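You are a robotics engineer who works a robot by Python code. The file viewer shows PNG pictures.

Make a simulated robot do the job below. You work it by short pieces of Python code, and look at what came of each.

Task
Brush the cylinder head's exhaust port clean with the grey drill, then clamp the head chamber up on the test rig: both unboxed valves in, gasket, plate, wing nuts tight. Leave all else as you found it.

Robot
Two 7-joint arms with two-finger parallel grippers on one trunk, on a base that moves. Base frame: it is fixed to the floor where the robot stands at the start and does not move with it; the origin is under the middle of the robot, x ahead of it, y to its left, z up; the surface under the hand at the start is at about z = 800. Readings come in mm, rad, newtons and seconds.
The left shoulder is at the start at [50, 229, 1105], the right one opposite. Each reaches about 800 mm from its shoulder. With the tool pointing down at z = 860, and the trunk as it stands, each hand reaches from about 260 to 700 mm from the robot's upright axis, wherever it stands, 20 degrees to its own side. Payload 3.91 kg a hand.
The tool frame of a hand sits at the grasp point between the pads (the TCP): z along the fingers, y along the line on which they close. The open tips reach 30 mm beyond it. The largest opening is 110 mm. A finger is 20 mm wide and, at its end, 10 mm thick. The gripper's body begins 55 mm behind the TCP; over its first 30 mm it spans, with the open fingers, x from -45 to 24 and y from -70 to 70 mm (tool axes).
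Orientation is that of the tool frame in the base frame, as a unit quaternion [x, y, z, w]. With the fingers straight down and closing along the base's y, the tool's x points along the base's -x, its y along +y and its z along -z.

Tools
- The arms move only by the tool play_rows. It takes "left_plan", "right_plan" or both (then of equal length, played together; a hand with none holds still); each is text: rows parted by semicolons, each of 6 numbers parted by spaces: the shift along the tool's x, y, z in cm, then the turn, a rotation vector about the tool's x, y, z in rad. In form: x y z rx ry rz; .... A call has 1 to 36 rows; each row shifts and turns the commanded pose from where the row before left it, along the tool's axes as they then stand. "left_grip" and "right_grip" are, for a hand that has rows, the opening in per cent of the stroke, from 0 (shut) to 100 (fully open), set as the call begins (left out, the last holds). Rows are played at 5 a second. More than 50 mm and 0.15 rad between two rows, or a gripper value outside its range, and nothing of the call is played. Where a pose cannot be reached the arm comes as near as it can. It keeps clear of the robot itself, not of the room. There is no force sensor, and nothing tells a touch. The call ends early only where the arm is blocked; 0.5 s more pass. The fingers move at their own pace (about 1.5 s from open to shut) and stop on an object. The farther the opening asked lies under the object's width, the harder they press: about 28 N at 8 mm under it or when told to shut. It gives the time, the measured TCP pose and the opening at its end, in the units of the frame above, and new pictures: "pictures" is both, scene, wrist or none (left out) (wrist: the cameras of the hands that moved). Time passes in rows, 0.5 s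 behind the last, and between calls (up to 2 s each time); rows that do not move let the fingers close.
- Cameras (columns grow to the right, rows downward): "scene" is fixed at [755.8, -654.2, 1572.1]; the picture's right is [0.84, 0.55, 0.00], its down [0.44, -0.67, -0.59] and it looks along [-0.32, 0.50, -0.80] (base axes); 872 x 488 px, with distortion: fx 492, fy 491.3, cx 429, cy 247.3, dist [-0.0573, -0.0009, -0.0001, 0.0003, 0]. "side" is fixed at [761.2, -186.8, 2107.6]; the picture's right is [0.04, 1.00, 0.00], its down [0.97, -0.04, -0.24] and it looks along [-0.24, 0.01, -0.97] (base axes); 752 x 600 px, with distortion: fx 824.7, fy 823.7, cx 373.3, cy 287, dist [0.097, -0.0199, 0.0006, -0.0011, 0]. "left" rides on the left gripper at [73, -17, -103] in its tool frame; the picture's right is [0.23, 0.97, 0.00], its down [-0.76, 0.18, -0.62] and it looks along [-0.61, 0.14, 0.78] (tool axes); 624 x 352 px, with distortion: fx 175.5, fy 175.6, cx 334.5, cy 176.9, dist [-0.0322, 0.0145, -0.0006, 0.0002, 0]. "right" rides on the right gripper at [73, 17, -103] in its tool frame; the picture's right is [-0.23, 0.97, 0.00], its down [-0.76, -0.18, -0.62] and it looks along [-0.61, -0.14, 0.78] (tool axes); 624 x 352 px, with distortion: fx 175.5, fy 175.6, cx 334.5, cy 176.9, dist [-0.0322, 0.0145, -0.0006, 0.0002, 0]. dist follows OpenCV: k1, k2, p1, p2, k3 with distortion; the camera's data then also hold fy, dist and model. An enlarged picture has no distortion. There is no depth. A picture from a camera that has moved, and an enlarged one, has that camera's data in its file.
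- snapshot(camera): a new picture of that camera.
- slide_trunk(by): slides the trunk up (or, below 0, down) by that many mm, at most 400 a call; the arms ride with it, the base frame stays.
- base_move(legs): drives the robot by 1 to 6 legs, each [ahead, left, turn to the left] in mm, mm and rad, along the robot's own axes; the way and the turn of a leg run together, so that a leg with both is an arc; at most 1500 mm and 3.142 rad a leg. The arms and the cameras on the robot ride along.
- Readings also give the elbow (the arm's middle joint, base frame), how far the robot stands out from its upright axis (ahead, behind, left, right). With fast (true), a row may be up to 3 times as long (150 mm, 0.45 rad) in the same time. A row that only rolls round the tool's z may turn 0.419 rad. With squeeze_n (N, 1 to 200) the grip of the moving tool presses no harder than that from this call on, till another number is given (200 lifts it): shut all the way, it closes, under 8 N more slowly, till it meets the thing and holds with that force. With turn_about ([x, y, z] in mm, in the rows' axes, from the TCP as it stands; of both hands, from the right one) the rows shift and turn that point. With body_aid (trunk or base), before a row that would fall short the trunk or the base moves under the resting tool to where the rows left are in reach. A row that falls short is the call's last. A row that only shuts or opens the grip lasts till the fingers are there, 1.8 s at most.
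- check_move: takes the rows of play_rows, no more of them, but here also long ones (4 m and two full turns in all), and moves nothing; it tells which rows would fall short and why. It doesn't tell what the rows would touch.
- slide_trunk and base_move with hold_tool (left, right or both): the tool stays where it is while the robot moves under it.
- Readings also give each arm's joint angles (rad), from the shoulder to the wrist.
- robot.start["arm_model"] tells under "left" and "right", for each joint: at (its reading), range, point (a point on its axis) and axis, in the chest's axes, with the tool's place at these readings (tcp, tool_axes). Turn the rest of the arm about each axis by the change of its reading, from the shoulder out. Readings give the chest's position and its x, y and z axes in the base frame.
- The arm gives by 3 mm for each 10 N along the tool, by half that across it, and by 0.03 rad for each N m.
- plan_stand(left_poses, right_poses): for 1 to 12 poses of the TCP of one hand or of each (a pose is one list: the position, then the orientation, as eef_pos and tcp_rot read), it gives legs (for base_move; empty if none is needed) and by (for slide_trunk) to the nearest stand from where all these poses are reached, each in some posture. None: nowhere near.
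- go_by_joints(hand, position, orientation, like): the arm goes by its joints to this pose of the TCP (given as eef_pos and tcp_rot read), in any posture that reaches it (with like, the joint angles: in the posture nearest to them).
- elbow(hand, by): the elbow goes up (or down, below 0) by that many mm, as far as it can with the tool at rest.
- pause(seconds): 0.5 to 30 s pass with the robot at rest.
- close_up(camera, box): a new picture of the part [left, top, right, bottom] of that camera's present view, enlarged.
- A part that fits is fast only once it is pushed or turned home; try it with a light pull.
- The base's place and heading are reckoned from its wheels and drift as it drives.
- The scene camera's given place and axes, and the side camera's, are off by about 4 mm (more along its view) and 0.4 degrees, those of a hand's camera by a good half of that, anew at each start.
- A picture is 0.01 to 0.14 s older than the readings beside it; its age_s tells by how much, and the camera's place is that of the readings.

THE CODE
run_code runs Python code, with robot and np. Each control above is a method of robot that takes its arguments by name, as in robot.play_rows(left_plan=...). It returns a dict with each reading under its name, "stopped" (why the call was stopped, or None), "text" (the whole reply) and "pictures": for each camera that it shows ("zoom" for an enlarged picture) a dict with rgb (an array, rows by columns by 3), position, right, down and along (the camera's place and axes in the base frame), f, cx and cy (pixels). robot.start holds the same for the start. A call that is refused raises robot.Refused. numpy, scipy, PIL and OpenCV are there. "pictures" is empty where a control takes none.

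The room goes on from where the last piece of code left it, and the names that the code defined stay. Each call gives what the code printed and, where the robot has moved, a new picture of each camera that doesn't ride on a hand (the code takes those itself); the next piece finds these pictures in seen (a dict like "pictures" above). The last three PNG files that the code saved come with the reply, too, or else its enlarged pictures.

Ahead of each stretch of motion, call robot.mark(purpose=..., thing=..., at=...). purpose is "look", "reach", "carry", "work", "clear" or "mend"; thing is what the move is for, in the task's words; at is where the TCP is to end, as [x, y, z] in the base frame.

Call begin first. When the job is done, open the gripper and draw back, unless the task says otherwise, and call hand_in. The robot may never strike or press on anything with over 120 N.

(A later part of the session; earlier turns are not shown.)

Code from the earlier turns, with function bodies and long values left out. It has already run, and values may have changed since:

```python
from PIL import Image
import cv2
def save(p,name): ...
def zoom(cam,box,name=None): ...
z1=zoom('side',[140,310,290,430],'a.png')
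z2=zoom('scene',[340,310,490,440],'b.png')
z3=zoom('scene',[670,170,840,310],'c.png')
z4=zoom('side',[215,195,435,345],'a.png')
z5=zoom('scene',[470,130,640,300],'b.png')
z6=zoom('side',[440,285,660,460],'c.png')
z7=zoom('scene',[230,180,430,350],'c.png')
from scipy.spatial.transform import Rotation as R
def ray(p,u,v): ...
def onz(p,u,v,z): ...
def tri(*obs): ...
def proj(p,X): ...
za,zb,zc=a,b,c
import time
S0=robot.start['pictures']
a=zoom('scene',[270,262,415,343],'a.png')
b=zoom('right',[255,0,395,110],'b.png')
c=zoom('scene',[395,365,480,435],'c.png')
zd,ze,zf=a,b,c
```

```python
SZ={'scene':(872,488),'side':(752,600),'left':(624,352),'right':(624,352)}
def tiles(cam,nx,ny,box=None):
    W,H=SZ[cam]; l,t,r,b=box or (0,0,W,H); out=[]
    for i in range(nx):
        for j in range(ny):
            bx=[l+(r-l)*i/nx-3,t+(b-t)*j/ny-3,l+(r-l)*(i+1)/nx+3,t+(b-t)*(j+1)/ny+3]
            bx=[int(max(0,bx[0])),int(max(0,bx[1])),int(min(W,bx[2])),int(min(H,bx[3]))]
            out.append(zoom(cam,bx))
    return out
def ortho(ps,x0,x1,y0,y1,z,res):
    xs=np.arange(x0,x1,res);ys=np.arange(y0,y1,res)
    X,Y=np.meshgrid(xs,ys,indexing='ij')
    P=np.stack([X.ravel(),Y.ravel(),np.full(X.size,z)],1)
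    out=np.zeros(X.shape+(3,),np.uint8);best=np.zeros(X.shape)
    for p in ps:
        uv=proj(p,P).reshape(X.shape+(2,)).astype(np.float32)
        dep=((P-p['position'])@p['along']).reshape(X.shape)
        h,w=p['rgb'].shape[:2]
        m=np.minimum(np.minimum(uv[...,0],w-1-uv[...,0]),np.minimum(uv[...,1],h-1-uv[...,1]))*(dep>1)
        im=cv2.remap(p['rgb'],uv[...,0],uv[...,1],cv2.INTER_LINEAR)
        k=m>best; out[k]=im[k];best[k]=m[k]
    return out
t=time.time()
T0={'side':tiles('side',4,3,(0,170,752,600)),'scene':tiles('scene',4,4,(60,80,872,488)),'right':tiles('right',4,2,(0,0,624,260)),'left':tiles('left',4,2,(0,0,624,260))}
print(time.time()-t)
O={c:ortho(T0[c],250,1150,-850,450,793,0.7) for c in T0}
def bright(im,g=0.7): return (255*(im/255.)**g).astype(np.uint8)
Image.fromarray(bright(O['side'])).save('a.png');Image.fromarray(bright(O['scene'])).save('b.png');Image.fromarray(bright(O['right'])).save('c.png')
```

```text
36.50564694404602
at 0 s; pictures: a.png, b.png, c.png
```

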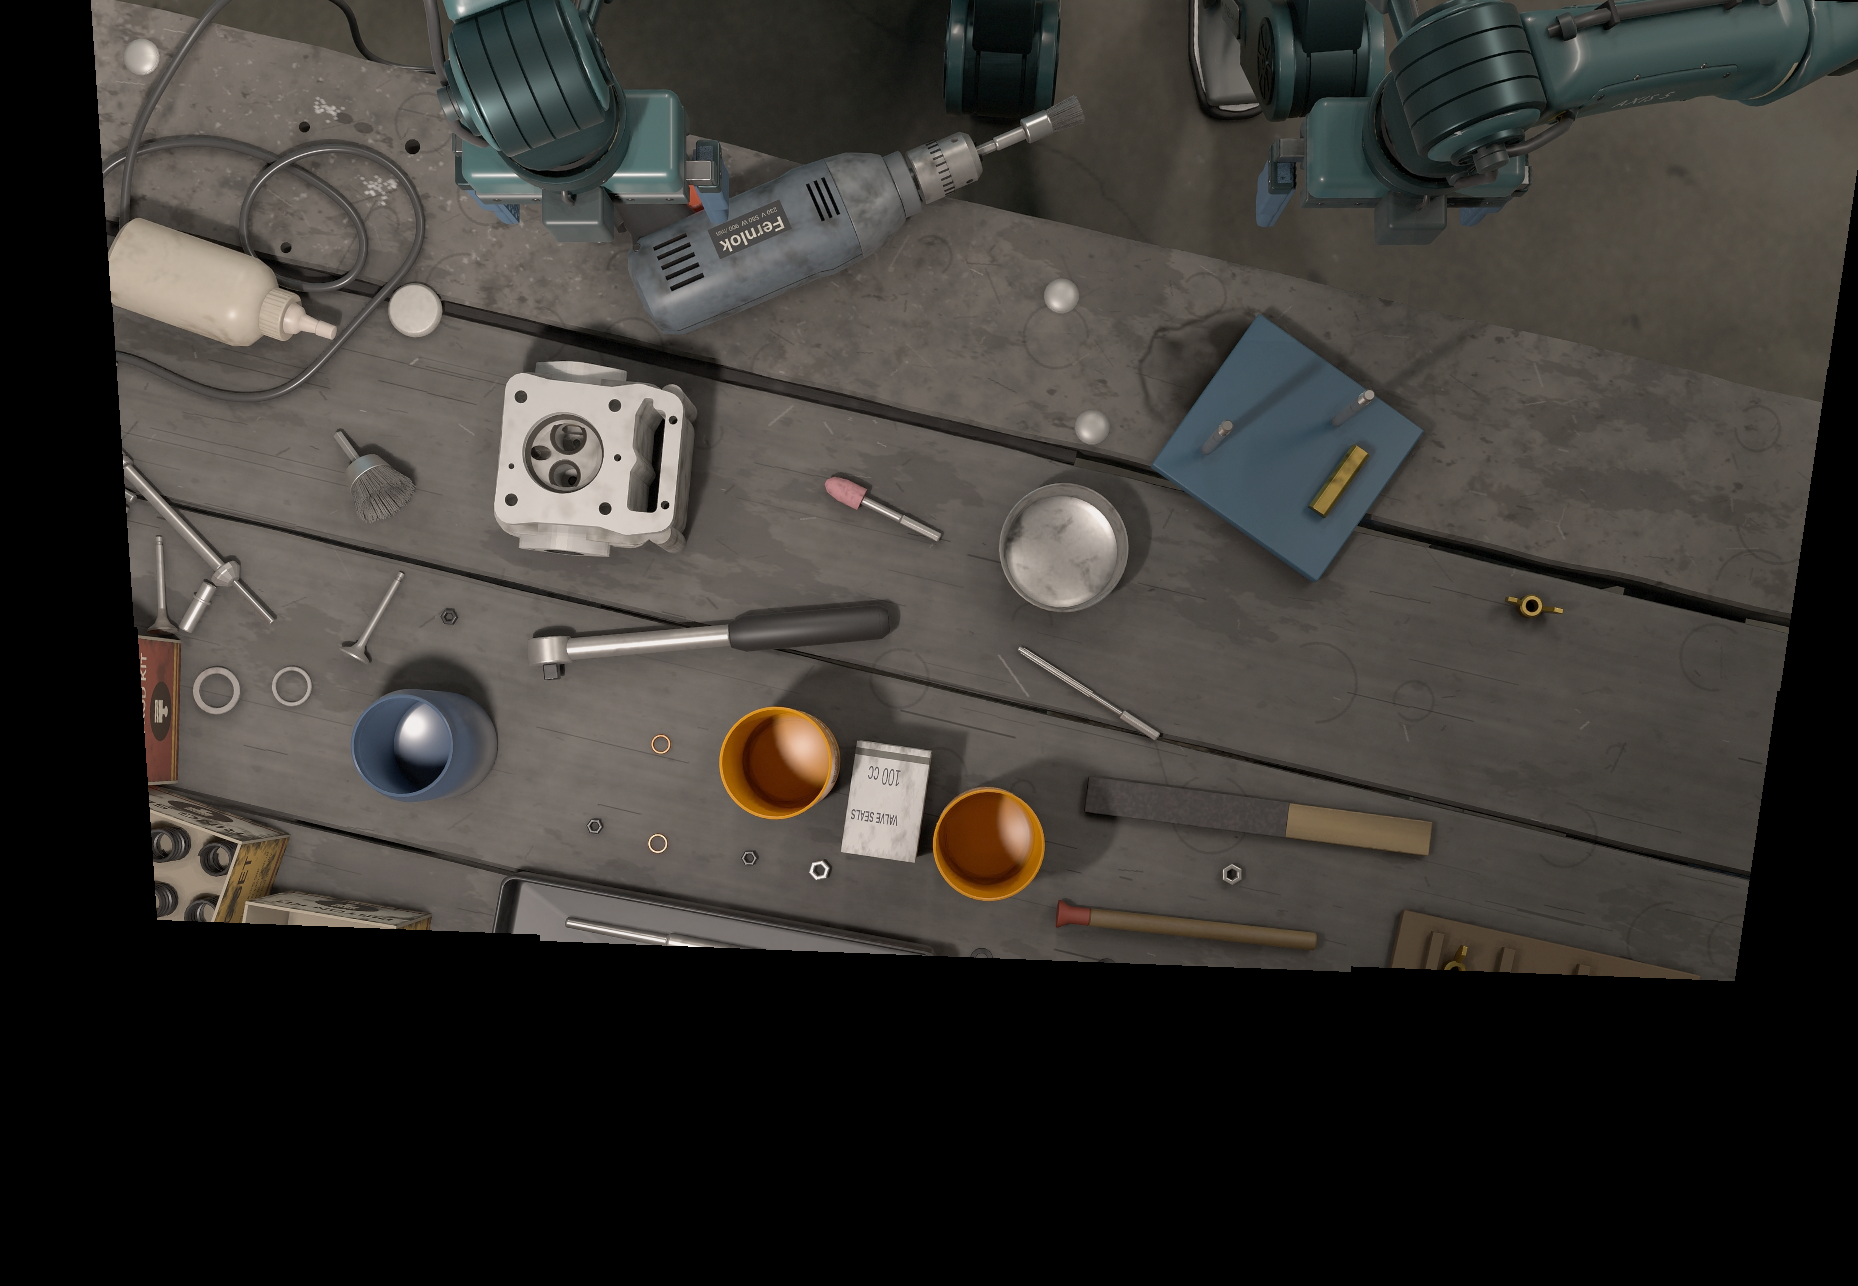

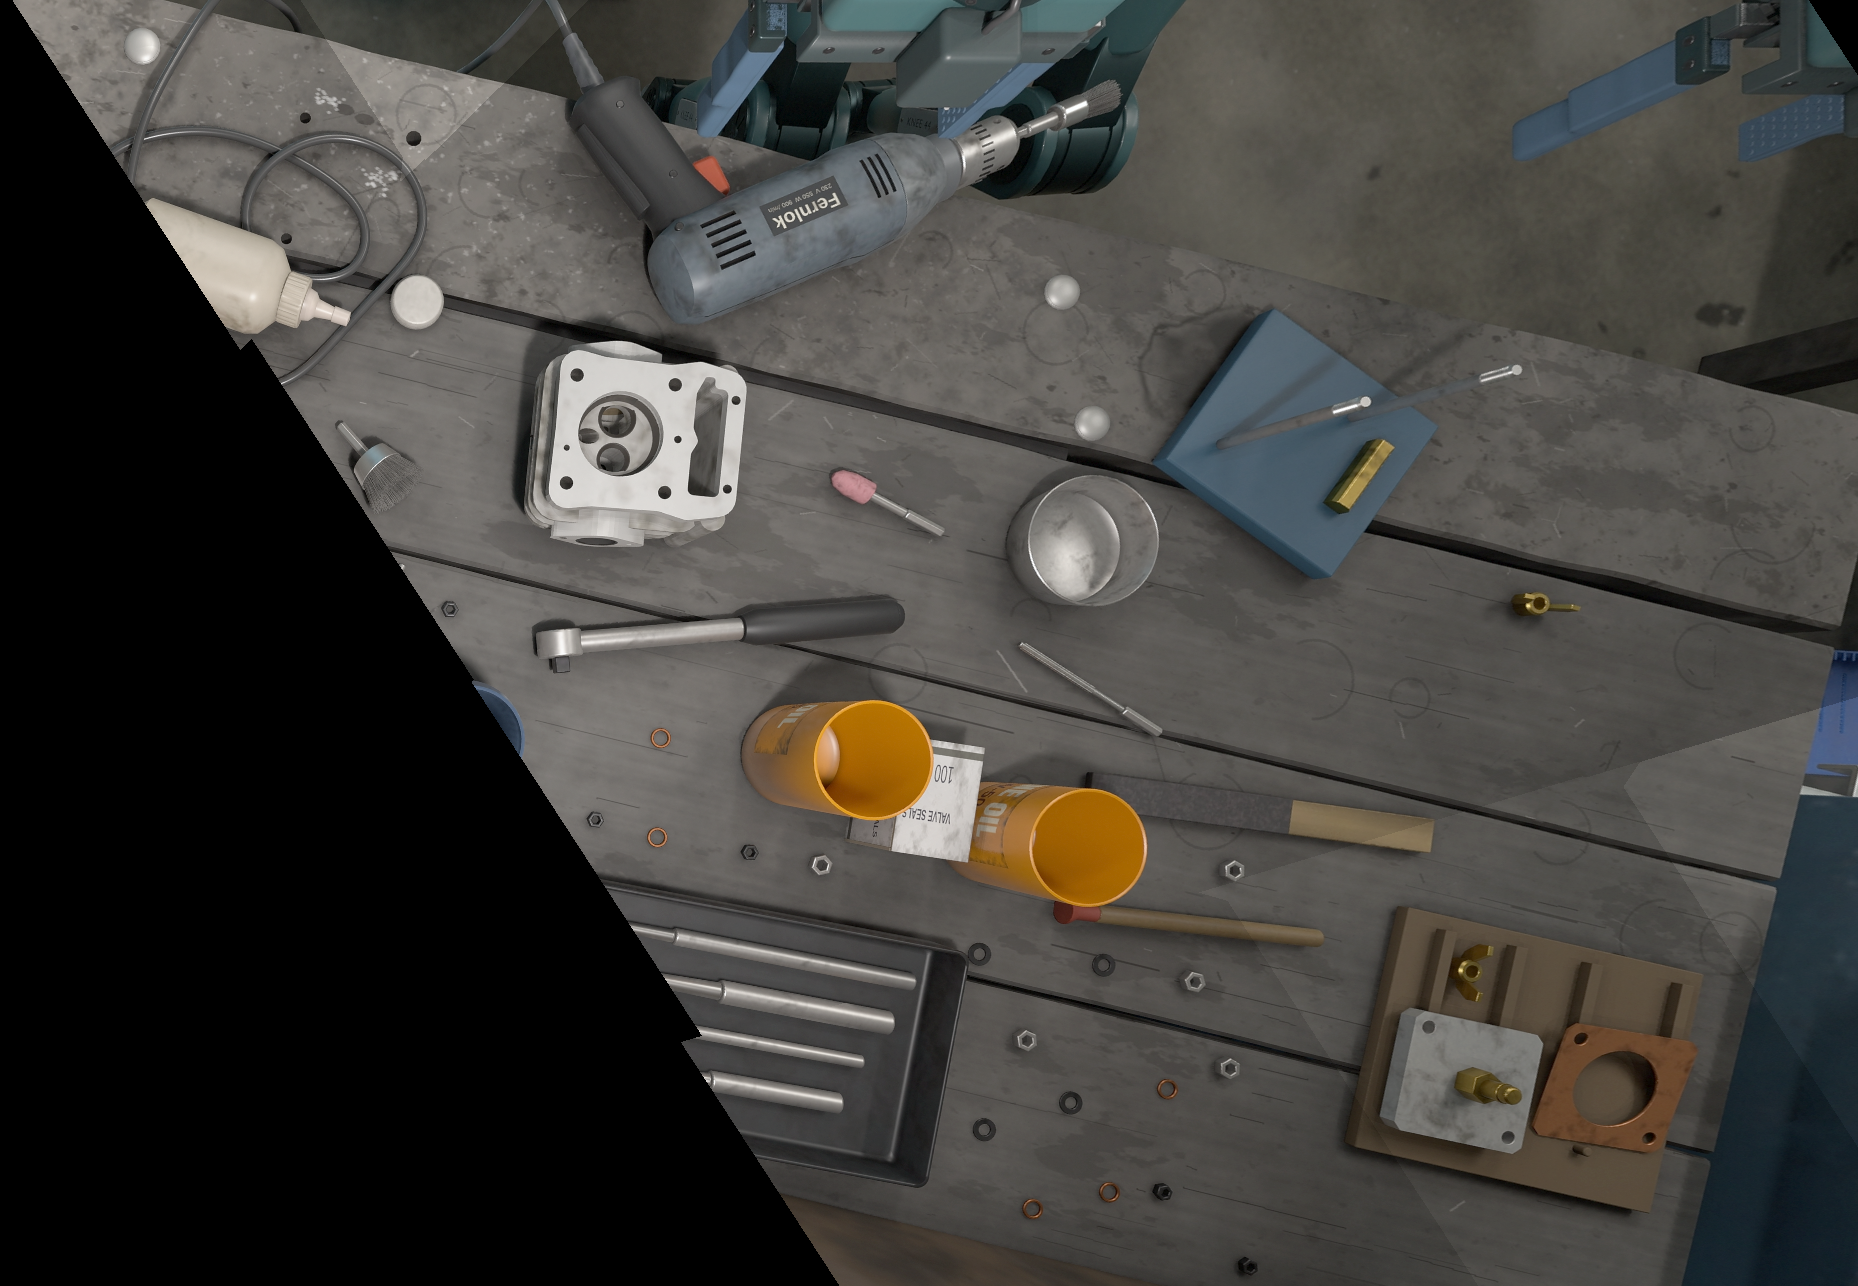

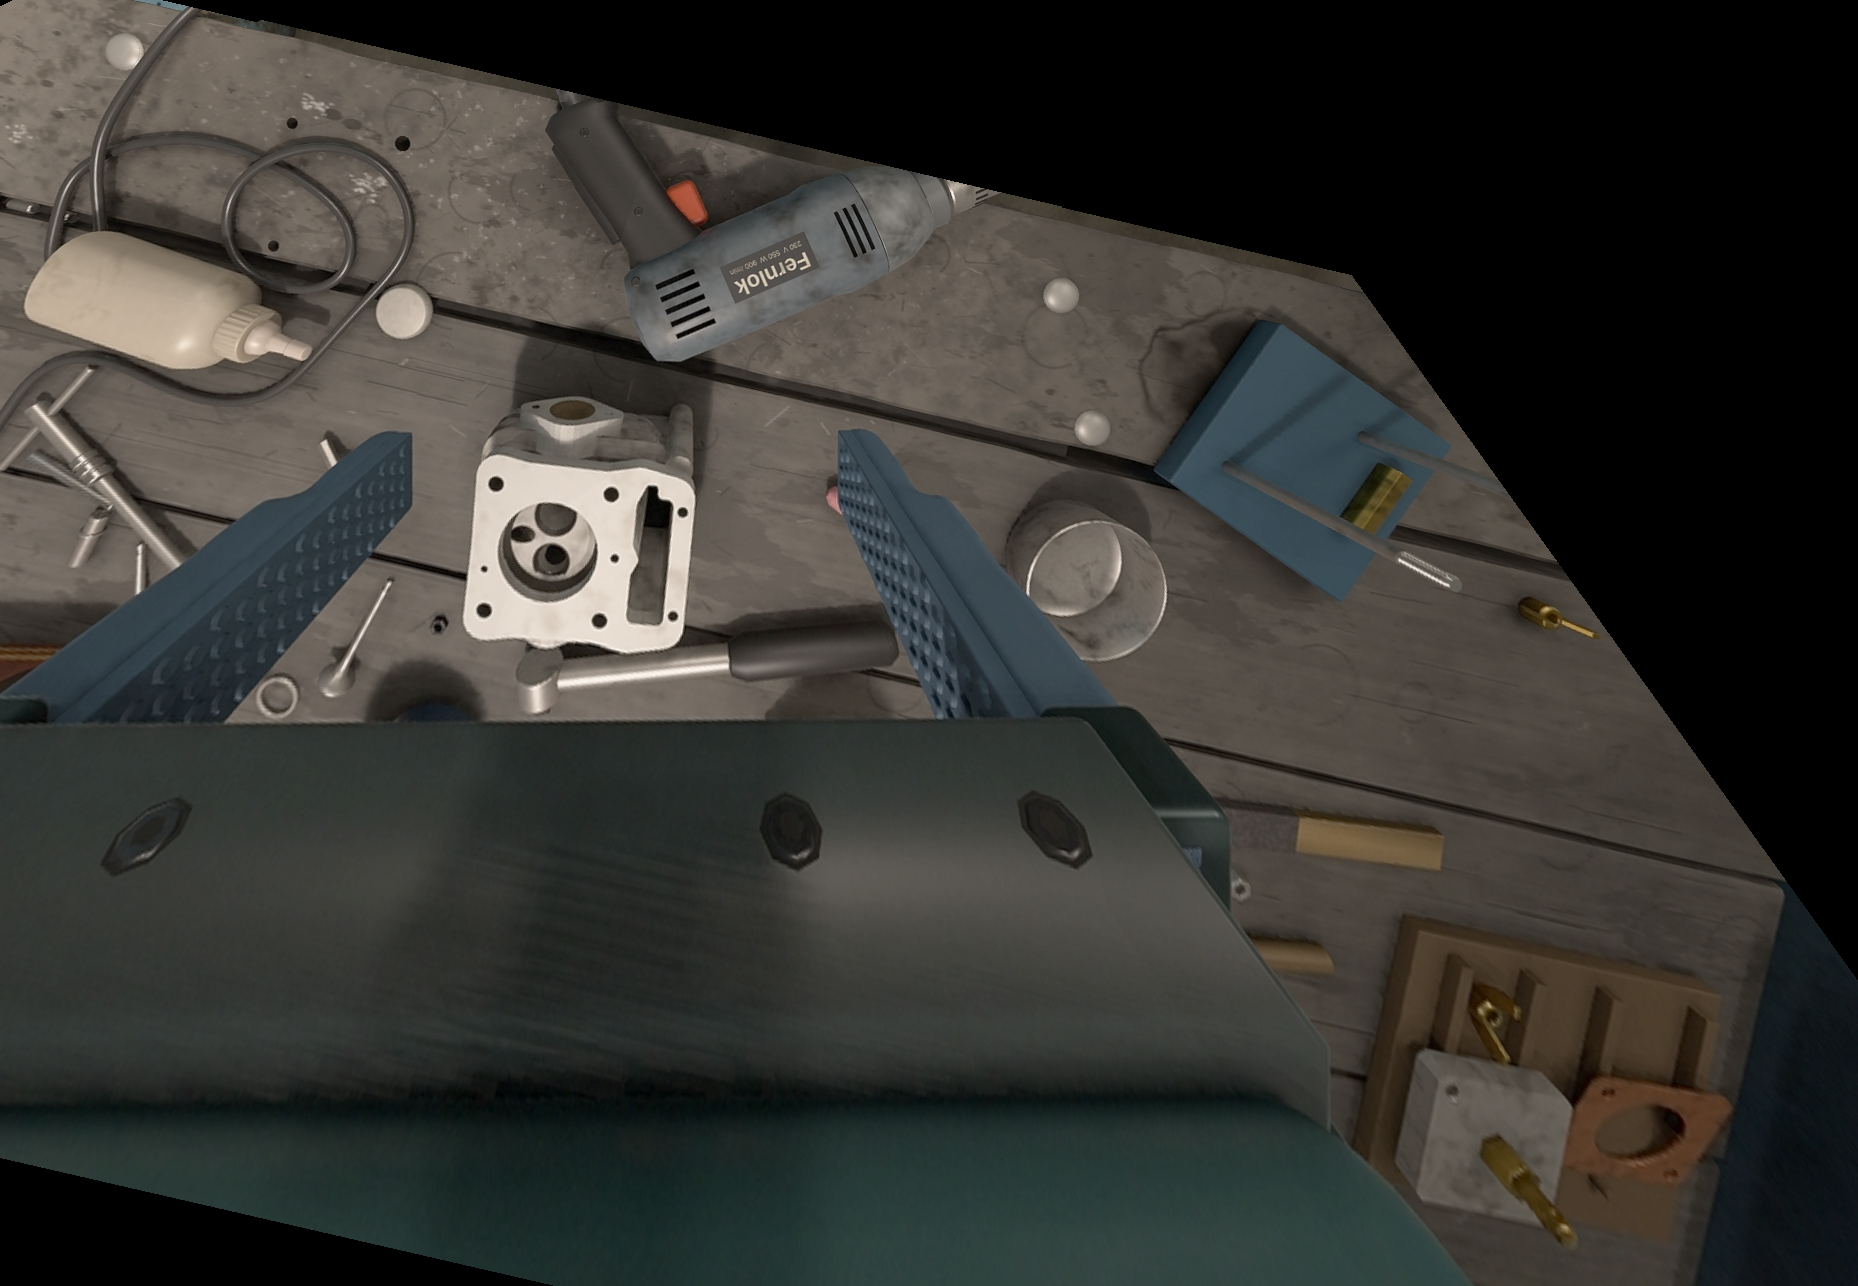

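```python
from scipy.optimize import least_squares
from scipy.sparse import lil_matrix
GX0,GX1,GY0,GY1,RES=250,1150,-850,450,0.7
def hp(im):
    g=np.log(cv2.cvtColor(im,cv2.COLOR_RGB2GRAY).astype(np.float32)+8)
    return cv2.GaussianBlur(g,(0,0),1.0)-cv2.GaussianBlur(g,(0,0),7)
def match(A,B,pts,hw=30,sr=22,thr=0.6):
    out={}
    for k,(i,j) in pts.items():
        if i-hw-sr<0 or j-hw-sr<0 or i+hw+sr>=A.shape[0] or j+hw+sr>=A.shape[1]: continue
        t=A[i-hw:i+hw+1,j-hw:j+hw+1]; s=B[i-hw-sr:i+hw+sr+1,j-hw-sr:j+hw+sr+1]
        if t.std()<1e-3 or s.std()<1e-3: continue
        m=cv2.matchTemplate(s,t,cv2.TM_CCOEFF_NORMED)
        a,b=np.unravel_index(m.argmax(),m.shape)
        if m[a,b]<thr or a in(0,2*sr) or b in(0,2*sr): continue
        haa=m[a+1,b]+m[a-1,b]-2*m[a,b];hbb=m[a,b+1]+m[a,b-1]-2*m[a,b];hab=(m[a+1,b+1]+m[a-1,b-1]-m[a+1,b-1]-m[a-1,b+1])/4
        Hm=np.array([[haa,hab],[hab,hbb]]);ev=np.linalg.eigvalsh(-Hm)
        if ev[0]<0.012 : continue
        d=-np.linalg.solve(Hm,[(m[a+1,b]-m[a-1,b])/2,(m[a,b+1]-m[a,b-1])/2])
        out[k]=(i+a-sr+d[0],j+b-sr+d[1],m[a,b])
    return out
def Rm(p): 
    M=np.stack([p['right'],p['down'],p['along']],1); u,s,vt=np.linalg.svd(M); return u@vt
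def ncoord(p,X):
    c=(np.array(X)-p['position'])@Rm(p); return c[:2]/c[2]
ZT=799.
O={c:ortho(T0[c],GX0,GX1,GY0,GY1,ZT,RES) for c in T0}
H={c:hp(O[c]) for c in O}
def flatmask(im):
    g=im.astype(np.float32); l=g.mean(2); sat=(g.max(2)-g.min(2))/(l+1)
    bad=(l>135)|(l<22)|(sat>0.3)
    return cv2.dilate(bad.astype(np.uint8),np.ones((61,61),np.uint8))==0
def w_of(i,j,z=None): return np.array([GX0+i*RES,GY0+j*RES,ZT if z is None else z])
FM={c:flatmask(O[c]) for c in ('side','scene')}
pts={}
for i in range(60,1230,36):
    for j in range(60,1800,36):
        X=w_of(i,j)
        if X[0]>440+0.228*X[1]+15: pts[(i,j)]=(i,j)
ps={k:v for k,v in pts.items() if FM['side'][v]}
M={c:match(H['side'],H[c],ps) for c in ('scene','right','left')}
pc={k:v for k,v in pts.items() if FM['scene'][v] and not FM['side'][v]}
M2={c:match(H['scene'],H[c],pc) for c in ('right','left')}
print({c:len(M[c]) for c in M},{c:len(M2[c]) for c in M2})
im=bright(O['side']).copy()
for c,col in(('scene',(255,0,0)),('right',(0,255,0)),('left',(0,120,255))):
    for k,v in list(M[c].items())+list(M2.get(c,{}).items()):
        cv2.line(im,(k[1],k[0]),(int(k[1]+3*(v[1]-k[1])),int(k[0]+3*(v[0]-k[0]))),col,2);cv2.circle(im,(k[1],k[0]),3,(255,255,255),-1)
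Image.fromarray(im).save('a.png')
```

```text
{'scene': 153, 'right': 92, 'left': 64} {'right': 23, 'left': 9}
at 0 s; pictures: a.png
```

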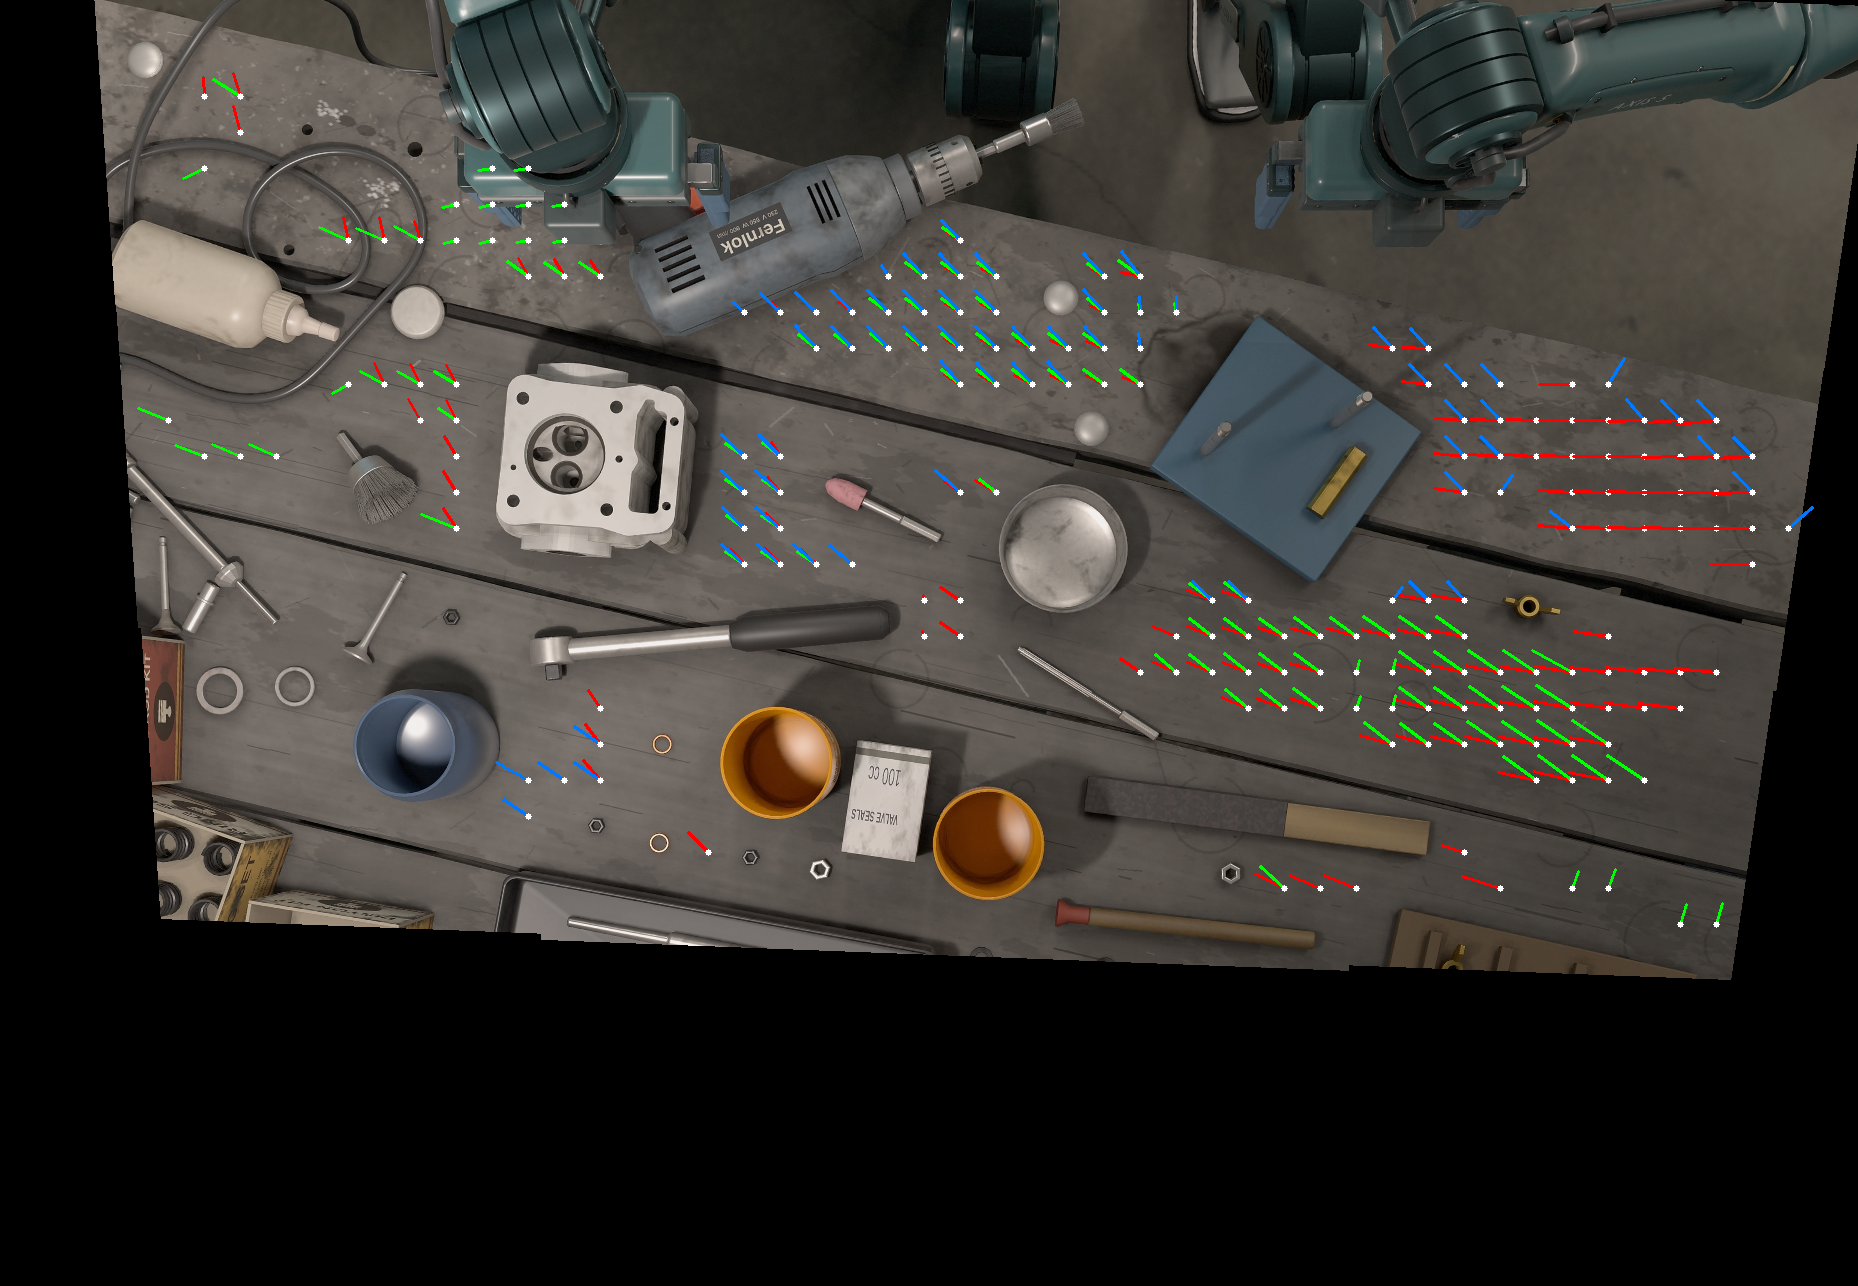

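```python
class View:
    def __init__(s,cam,p,stand=0,tool=None):
        s.cam=cam;s.pos=np.array(p['position'],float);s.R=Rm(p);s.stand=stand;s.tool=tool;s.obs={}
VIEWS={c:View(c,T0[c][0]) for c in T0}
def nc_pix(p,u,v):
    o,d=ray(p,u,v); c=d@Rm(p); return c[:2]/c[2]
LM={}  # table landmarks: key -> xy
for ref,MM in(('side',M),('scene',M2)):
    for c in MM:
        for k,v in MM[c].items():
            key=(ref,)+k
            LM[key]=w_of(*k)[:2]
            VIEWS[ref].obs[key]=ncoord(T0[ref][0],w_of(*k))
            VIEWS[c].obs[key]=ncoord(T0[c][0],w_of(v[0],v[1]))
CAL={c:np.zeros(6) for c in SZ}   # correction in camera axes: translation mm, rotation rad
STAND={0:np.zeros(3)}
VD={}
def stand_T(s):
    x,y,a=s; Rz=R.from_rotvec([0,0,a]).as_matrix(); c=np.array([550.,-150,0])
    return Rz,c-Rz@c+np.array([x,y,0])
def vpose(v,cal,st,vd):
    d=cal+vd
    pos=v.pos+v.R@d[:3]; Rc=v.R@R.from_rotvec(d[3:]).as_matrix()
    if v.cam in('left','right'):
        Rz,t=stand_T(st); pos=Rz@pos+t;Rc=Rz@Rc
    return pos,Rc
EXTRA=[]  # functions(cal)->residuals
def solve(verbose=True):
    global ZT
    names=list(VIEWS);hv=[n for n in names if VIEWS[n].cam in('left','right')];cams=list(SZ);sts=[s for s in STAND if s!=0]
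    keys=list(LM);ki={k:i for i,k in enumerate(keys)}
    ob={n:(np.array([ki[k] for k in VIEWS[n].obs]),np.array(list(VIEWS[n].obs.values()))) for n in names}
    sc=np.array([1,1,1,1e-3,1e-3,1e-3])
    x0=np.concatenate([CAL[c]/sc for c in cams]+[VD.get(n,np.zeros(6))/sc for n in hv]+[STAND[s]/[1,1,1e-3] for s in sts]+[[ZT,0,0]])
    def unpack(x):
        cal={c:x[6*i:6*i+6]*sc for i,c in enumerate(cams)};o=6*len(cams)
        vd={n:x[o+6*i:o+6*i+6]*sc for i,n in enumerate(hv)};o+=6*len(hv)
        st={0:np.zeros(3)};st.update({s:x[o+3*i:o+3*i+3]*[1,1,1e-3] for i,s in enumerate(sts)});o+=3*len(sts)
        return cal,vd,st,x[o]
    W={n:np.ones(len(ob[n][0])) for n in names}
    def core(x):
        cal,vd,st,zt=unpack(x);P={};acc=np.zeros((len(keys),2));ws=np.zeros(len(keys))+1e-9
        for n in names:
            v=VIEWS[n];pos,Rc=vpose(v,cal[v.cam],st[v.stand],vd.get(n,np.zeros(6)))
            d=np.c_[ob[n][1],np.ones(len(ob[n][1]))]@Rc.T
            P[n]=(pos+d*((zt-pos[2])/d[:,2])[:,None])[:,:2]
            np.add.at(acc,ob[n][0],P[n]*W[n][:,None]**2);np.add.at(ws,ob[n][0],W[n]**2)
        mean=acc/ws[:,None]
        return cal,vd,st,zt,{n:P[n]-mean[ob[n][0]] for n in names},mean
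    def f(x):
        cal,vd,st,zt,E,mean=core(x)
        r=[(E[n]*W[n][:,None]).ravel()/0.3 for n in names]
        for c in cams:
            r.append(cal[c]/(np.array([2.5,2.5,5,.004,.004,.004]) if c in('side','scene') else np.array([1.5,1.5,2.5,.0025,.0025,.0025])))
        for n in hv: r.append(vd[n]/np.array([.5,.5,.5,.0012,.0012,.0012]))
        for s in sts: r.append(st[s]/[30,30,.05])
        r.append(x[-2:])
        for g in EXTRA: r.append(np.ravel(g(cal,vd,st)))
        return np.concatenate(r)
    x=x0
    for it,thr in enumerate((4,1.5,0.6,0.4)):
        x=least_squares(f,x,method='lm',max_nfev=8*len(x)).x
        cal,vd,st,zt,E,mean=core(x)
        for n in names: W[n]=1/np.sqrt(1+(np.linalg.norm(E[n],axis=1)/thr)**4)
    CAL.update(cal);VD.update(vd);STAND.update(st);ZT=zt
    for k,i in ki.items(): LM[k]=mean[i]
    if verbose:
        print('ZT',round(zt,2))
        for c in cams: print(c,cal[c][:3],cal[c][3:]*1000)
        for s in sts: print('stand',s,st[s]*[1,1,1000])
        for n in names: print(' ',n,len(E[n]),'med err %.2f'%np.median(np.linalg.norm(E[n],axis=1)),vd[n]/sc if n in vd else '')
solve()
```

```text
ZT 800.39
scene [-0.9  0.9 -1.4] [ 2.5 -0.7 -4.8]
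side [ 0.6 -2.4  3.8] [ 1.2 -3.1  0.8]
left [-0.2  1.4  1.4] [1.3 0.1 0. ]
right [-0.1 -0.5 -0.2] [0.6 2.2 2.1]
  side 166 med err 0.06 
  scene 182 med err 0.07 
  right 115 med err 0.08 [-0.  -0.1 -0.   0.1  0.5  0.5]
  left 73 med err 0.07 [-0.   0.2  0.1  0.3  0.   0. ]
at 0 s; pictures: none, as the robot has not moved
```

```python
CUR={'stand':0}
def fix(p,cam,view=None,stand=None):
    v=View(cam,p,CUR['stand'] if stand is None else stand)
    if view is not None: v.stand=VIEWS[view].stand
    pos,Rc=vpose(v,CAL[cam],STAND[v.stand],VD.get(view,np.zeros(6)))
    q=dict(p);q['position']=pos;q['right'],q['down'],q['along']=Rc.T
    return q
sd=lambda p:fix(p,'side'); sc_=lambda p:fix(p,'scene'); rt0=lambda p:fix(p,'right','right')
def blob(p,u,v,r,dark=True):
    g=cv2.cvtColor(p['rgb'],cv2.COLOR_RGB2GRAY).astype(float);u=int(round(u));v=int(round(v))
    y0=max(0,v-r);x0=max(0,u-r)
    s=g[y0:v+r+1,x0:u+r+1];s=s if dark else -s
    s=cv2.resize(s,None,fx=4,fy=4,interpolation=cv2.INTER_LINEAR)
    bg=np.median(np.r_[s[0],s[-1],s[:,0],s[:,-1]]);fg=np.percentile(s,4)
    m=(s<bg-0.4*(bg-fg)).astype(np.uint8)
    cs,_=cv2.findContours(m,cv2.RETR_EXTERNAL,cv2.CHAIN_APPROX_NONE)
    c=max(cs,key=lambda c:cv2.pointPolygonTest(c,((u-x0)*4.,(v-y0)*4.),True))
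    e=cv2.fitEllipse(cv2.convexHull(c) if False else c)
    return (x0+(e[0][0]+.5)/4-.5,y0+(e[0][1]+.5)/4-.5),np.array(e[1])/4
HH={}
for n,a,b,c in [('h1',(208,194),(285,254),(187,177)),('h2',(412,205),(386,142),(331,160)),('h3',(389,431),(514,239),(352,281)),('h4',(182,419),(415,359),(224,295)),('s1',(539,232),(457,84),(425,161)),('s2',(521,418),(561,160),(433,263)),('s3',(417,318),(457,181),(353,223)),('s4',(184,345),(369,328),(208,260))]:
    k=1 if n[0]=='h' else 0.7
    (A,ea),(B,eb),(C,ec)=blob(z1,*a,int(19*k)),blob(z2,*b,int(14*k)),blob(zc,*c,int(13*k))
    X,e=tri((sd(z1),*A),(sc_(z2),*B),(rt0(zc),*C));HH[n]=X
    print(n,X,e,'dia',ea*((X-sd(z1)['position'])@sd(z1)['along'])/z1['f'])
np.set_printoptions(precision=2)
print('stud1 top',tri((sd(z6),173,221),(sc_(z5),367,148)))
print('stud2 top',tri((sd(z6),381,168),(sc_(z5),400,58)))
print('brush tip',tri((sd(z4),697,131),(sc_(z7),653,28)))
print('chuck front',tri((sd(z4),556,193),(sc_(z7),633,103)))
print('screw1',tri((sc_(zd),184,286),(rt0(ze),174,74)))
print('screw2',tri((sc_(zd),389,273),(rt0(ze),281,185)))
print('screw3',tri((sc_(zd),492,322),(rt0(ze),302,282)))
print('trig',tri((sc_(zd),413,188),(rt0(ze),338,117)),tri((sc_(zd),497,193),(rt0(ze),370,172)))
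def grid(im,x0,y0,res,step=10,lab=True):
    im=im.copy()
    for x in np.arange(np.ceil(x0/step)*step,x0+im.shape[0]*res,step):
        i=int(round((x-x0)/res));cv2.line(im,(0,i),(8,i),(255,255,0),1)
        if lab:cv2.putText(im,'%d'%x,(10,i+4),0,0.35,(255,255,0),1)
        for y in np.arange(np.ceil(y0/step)*step,y0+im.shape[1]*res,step):
            j=int(round((y-y0)/res));cv2.circle(im,(j,i),1,(0,255,255),-1)
    for y in np.arange(np.ceil(y0/step)*step,y0+im.shape[1]*res,step):
        j=int(round((y-y0)/res));cv2.line(im,(j,0),(j,8),(255,255,0),1)
        if lab:cv2.putText(im,'%d'%y,(j-14,20),0,0.35,(255,255,0),1)
    return im
def plane(ps,o,a,b,a0,a1,b0,b1,res,g=0.75,step=10):
    A,B=np.meshgrid(np.arange(a0,a1,res),np.arange(b0,b1,res),indexing='ij')
    P=np.array(o,float)+A.reshape(-1,1)*np.array(a)+B.reshape(-1,1)*np.array(b)
    out=np.zeros(A.shape+(3,),np.uint8);best=np.zeros(A.shape)
    for p in ps:
        uv=proj(p,P).reshape(A.shape+(2,)).astype(np.float32);h,w=p['rgb'].shape[:2]
        dep=((P-p['position'])@p['along']).reshape(A.shape)
        m=np.minimum(np.minimum(uv[...,0],w-1-uv[...,0]),np.minimum(uv[...,1],h-1-uv[...,1]))*(dep>1)
        im=cv2.remap(p['rgb'],uv[...,0],uv[...,1],cv2.INTER_CUBIC);k=m>best;out[k]=im[k];best[k]=m[k]
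    out=bright(out,g)
    return grid(out,a0,b0,res,step) if step else out
hc=(HH['h1']+HH['h2']+HH['h3']+HH['h4'])/4
ex=(HH['h3']-HH['h2']+HH['h4']-HH['h1']);ey=(HH['h2']-HH['h1']+HH['h3']-HH['h4'])
hyaw=(np.arctan2(ex[1],ex[0])+np.arctan2(ey[1],ey[0])-np.pi/2)/2
print(hc,np.degrees(hyaw),np.linalg.norm(ex)/2,np.linalg.norm(ey)/2)
ux=np.array([np.cos(hyaw),np.sin(hyaw),0]);uy=np.array([-ux[1],ux[0],0]);uz=np.array([0,0,1.])
Image.fromarray(plane([sd(z1)],hc,ux,uy,-75,80,-65,100,0.2)).save('a.png')
Image.fromarray(plane([sc_(z2)],hc,ux,uy,-75,80,-65,100,0.2)).save('b.png')
Image.fromarray(plane([rt0(zc)],hc,ux,uy,-105,60,-65,100,0.2)).save('c.png')
```

```text
h1 [ 538.1 -469.   878. ] [0.04, 0.12, 0.14] dia [8.1 8.6]
h2 [ 543.9 -407.6  878. ] [0.04, 0.15, 0.16] dia [8.1 8.5]
h3 [ 611.2 -413.9  878.1] [0.01, 0.15, 0.14] dia [8.2 8.6]
h4 [ 605.4 -475.3  878.1] [0.02, 0.13, 0.13] dia [8.2 8.6]
s1 [ 553.4 -369.5  878.1] [0.03, 0.15, 0.15] dia [5.5 5.8]
s2 [ 608.9 -374.7  878.1] [0.02, 0.15, 0.14] dia [5.6 5.8]
s3 [ 578.  -405.8  878.1] [0.03, 0.14, 0.15] dia [4.6 4.8]
s4 [ 583.5 -475.3  878.1] [0.02, 0.12, 0.13] dia [3.7 3.9]
stud1 top (array([563.34, -13.14, 915.66]), [0.2, 0.2])
stud2 top (array([544.14,  76.91, 916.29]), [0.24, 0.24])
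brush tip (array([ 335.64, -100.23,  836.46]), [0.61, 0.61])
chuck front (array([ 365.1 , -167.64,  838.78]), [0.22, 0.22])
screw1 (array([ 346.51, -430.56,  837.6 ]), [0.25, 0.25])
screw2 (array([ 394.75, -396.8 ,  842.22]), [0.06, 0.06])
screw3 (array([ 434.56, -397.24,  854.24]), [0.16, 0.16])
trig (array([ 376.2 , -365.63,  829.33]), [0.75, 0.75]) (array([ 399.73, -355.23,  833.45]), [0.4, 0.4])
[ 574.64 -441.44  878.04] -5.363740515977648 67.65366040432558 61.694226638731834
at 0 s; pictures: a.png, b.png, c.png
```

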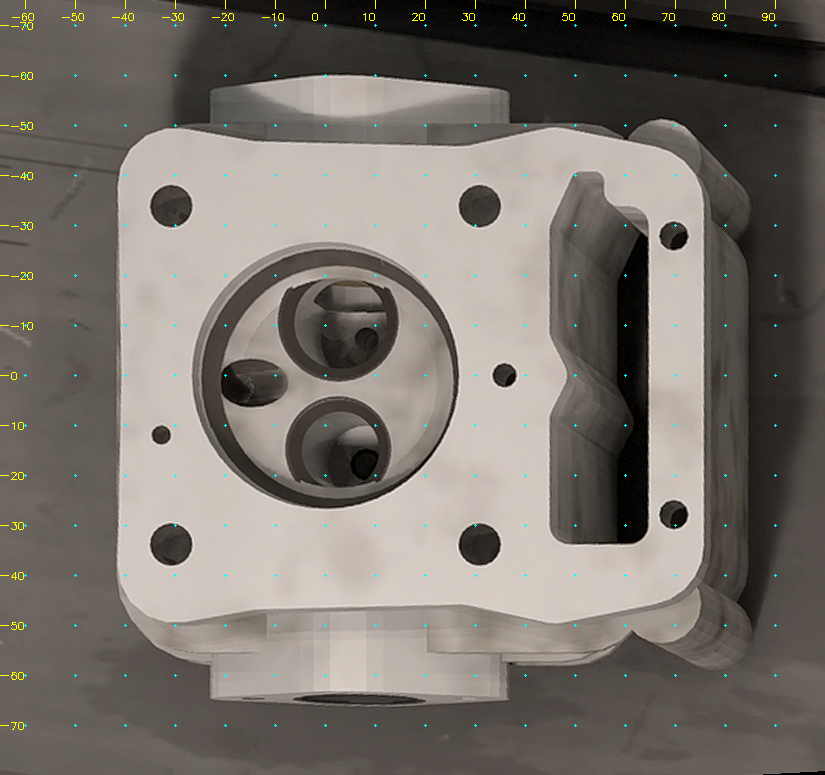

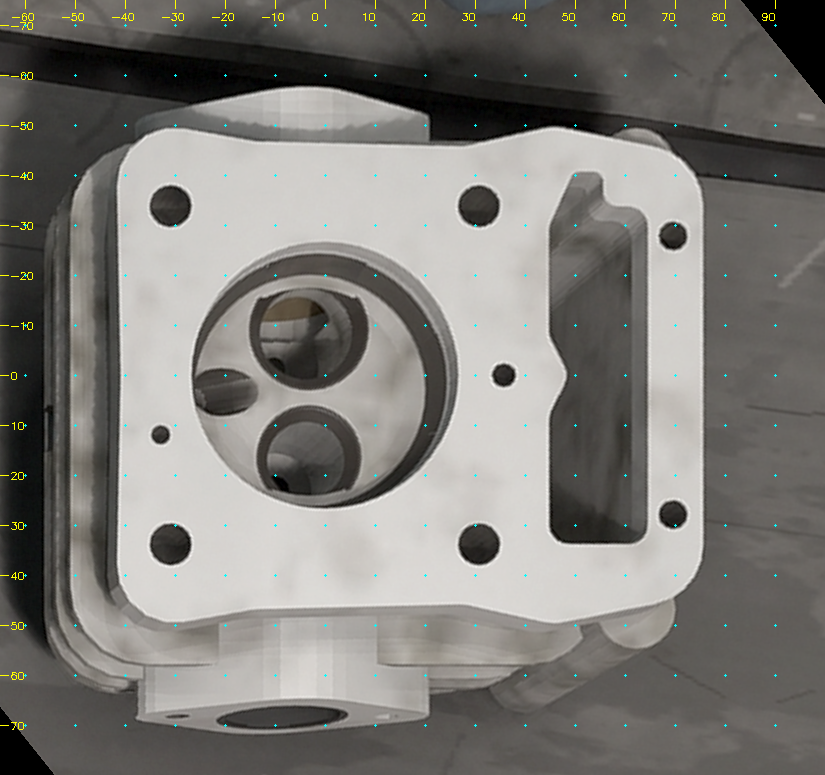

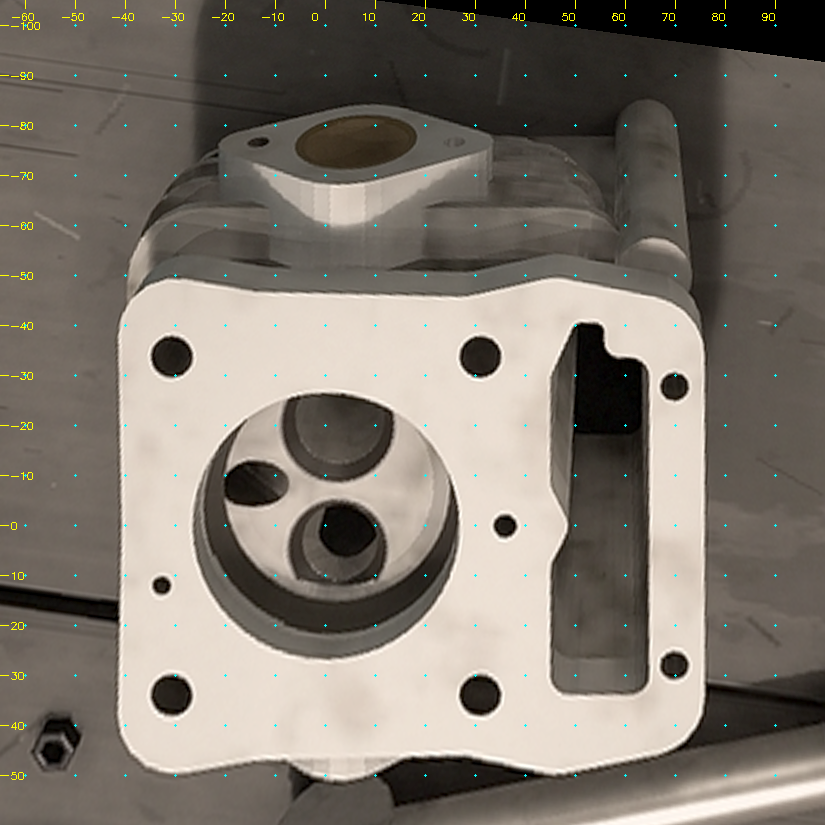

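```python
RH=np.stack([ux,uy,uz],1)
def hl(X): return (np.array(X)-hc)@RH
def triH(*obs):
    o=[(p,*proj(p,hc+ux*a+uy*b)[0]) for p,a,b in obs]
    X,e=tri(*o);return hl(X),e
s1,s2,s3=sd(z1),sc_(z2),rt0(zc)
print('ex port',triH((s1,64.8,7),(s2,68.3,-8.7)))
print('ex bolt',triH((s1,64.7,-14.2),(s2,68.2,-29.6)),triH((s1,64.7,28.2),(s2,68.2,12.2)))
print('seat in',triH((s1,-10.9,2.6),(s2,-9.2,-3.4)))
print('seat ex',triH((s1,14.7,2.6),(s2,16.5,-3.4),(s3,4.5,2.4)))
print('guide in',tri((sd(za),362,187),(sc_(zb),292,164))[0]-hc,hl(tri((sd(za),362,187),(sc_(zb),292,164))[0]))
print('guide ex',hl(tri((sd(za),349,297),(sc_(zb),374,227))[0]))
print('flange tip -y',triH((s1,64.8,-23),(s2,68.3,-37.7)))
Image.fromarray(plane([s2],hc+ux*62,-uz,uy,-10,85,-60,90,0.2,g=0.55)).save('a.png')
Image.fromarray(plane([sc_(p) for p in T0['scene']],[0,0,828],[1,0,0],[0,1,0],290,500,-490,-280,0.25,g=0.55,step=20)).save('b.png')
Image.fromarray(plane([rt0(p) for p in T0['right']],[0,0,828],[1,0,0],[0,1,0],290,500,-490,-280,0.25,g=0.55,step=20)).save('c.png')
```

```text
ex port (array([ 62.25,   0.03, -32.22]), [0.08, 0.08])
ex bolt (array([ 62.12, -21.78, -32.44]), [0.1, 0.1]) (array([ 62.18,  21.84, -32.01]), [0.07, 0.07])
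seat in (array([-12.67,  -0.05, -11.91]), [0.13, 0.13])
seat ex (array([ 13.36,  -0.04, -11.82]), [0.07, 0.07, 0.06])
guide in [-12.33   1.39 -36.98] [-12.41   0.24 -36.98]
guide ex [ 13.32   0.24 -35.5 ]
flange tip -y (array([ 62.37, -30.53, -31.32]), [0.03, 0.03])
at 0 s; pictures: a.png, b.png, c.png
```

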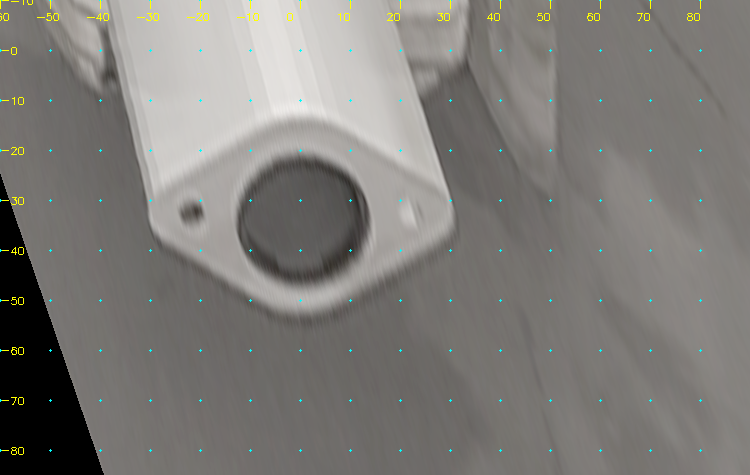

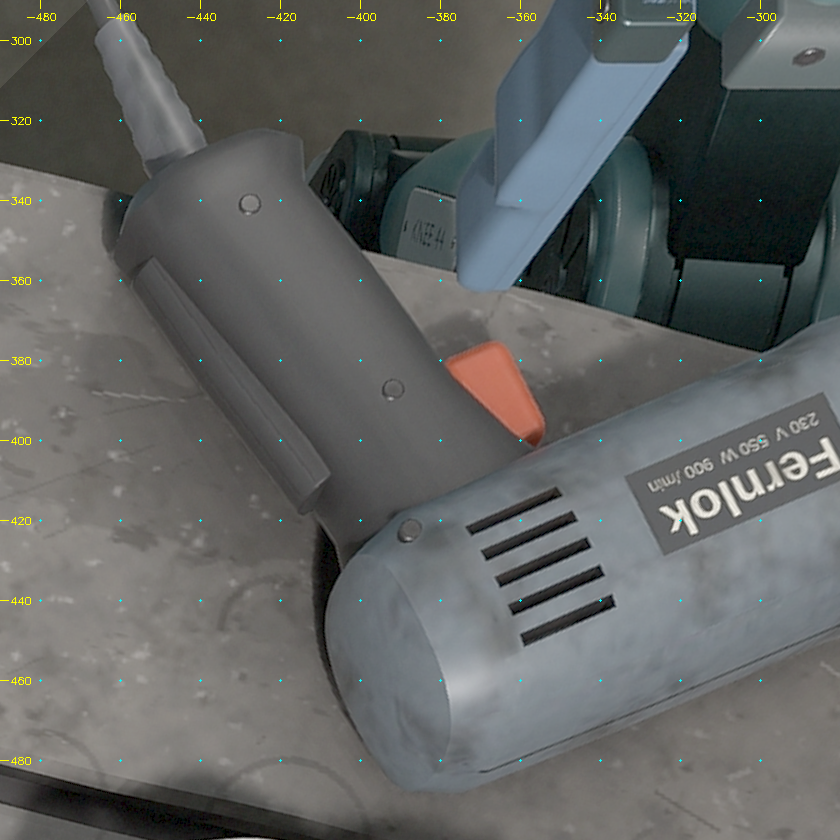

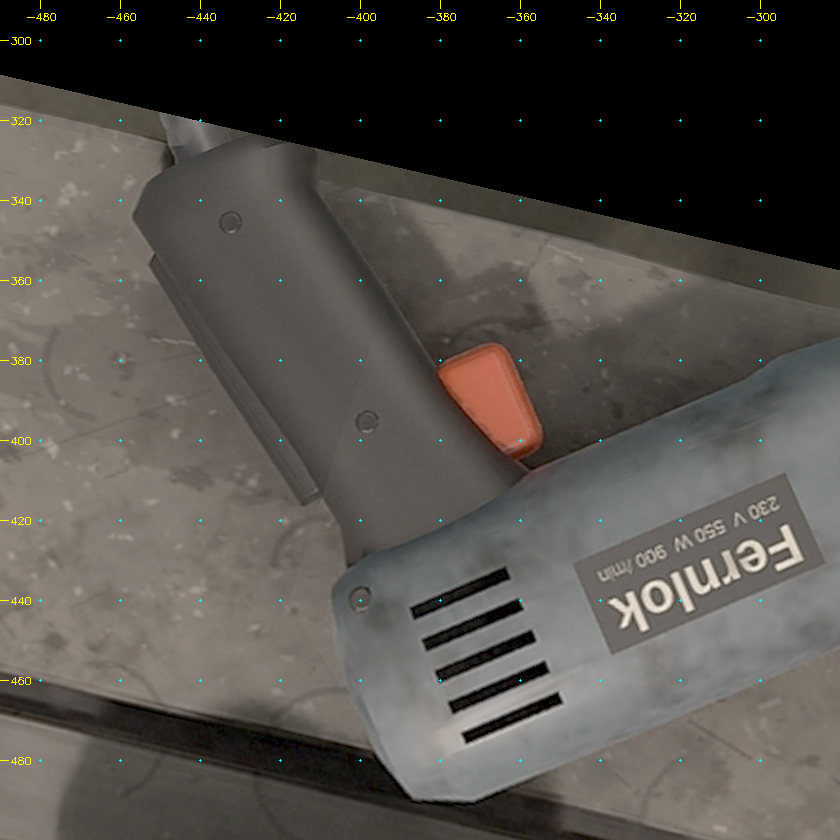

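```python
y1=zoom('side',[270,0,620,280]);Image.fromarray(bright(y1['rgb'],0.5)).save('a.png')
y2=zoom('scene',[180,0,640,320]);Image.fromarray(bright(y2['rgb'],0.5)).save('b.png')
y3=zoom('left',[160,0,624,260]);Image.fromarray(bright(y3['rgb'],0.5)).resize((1248,700),Image.LANCZOS).save('c.png')
```

```text
at 0 s; pictures: a.png, b.png, c.png
```

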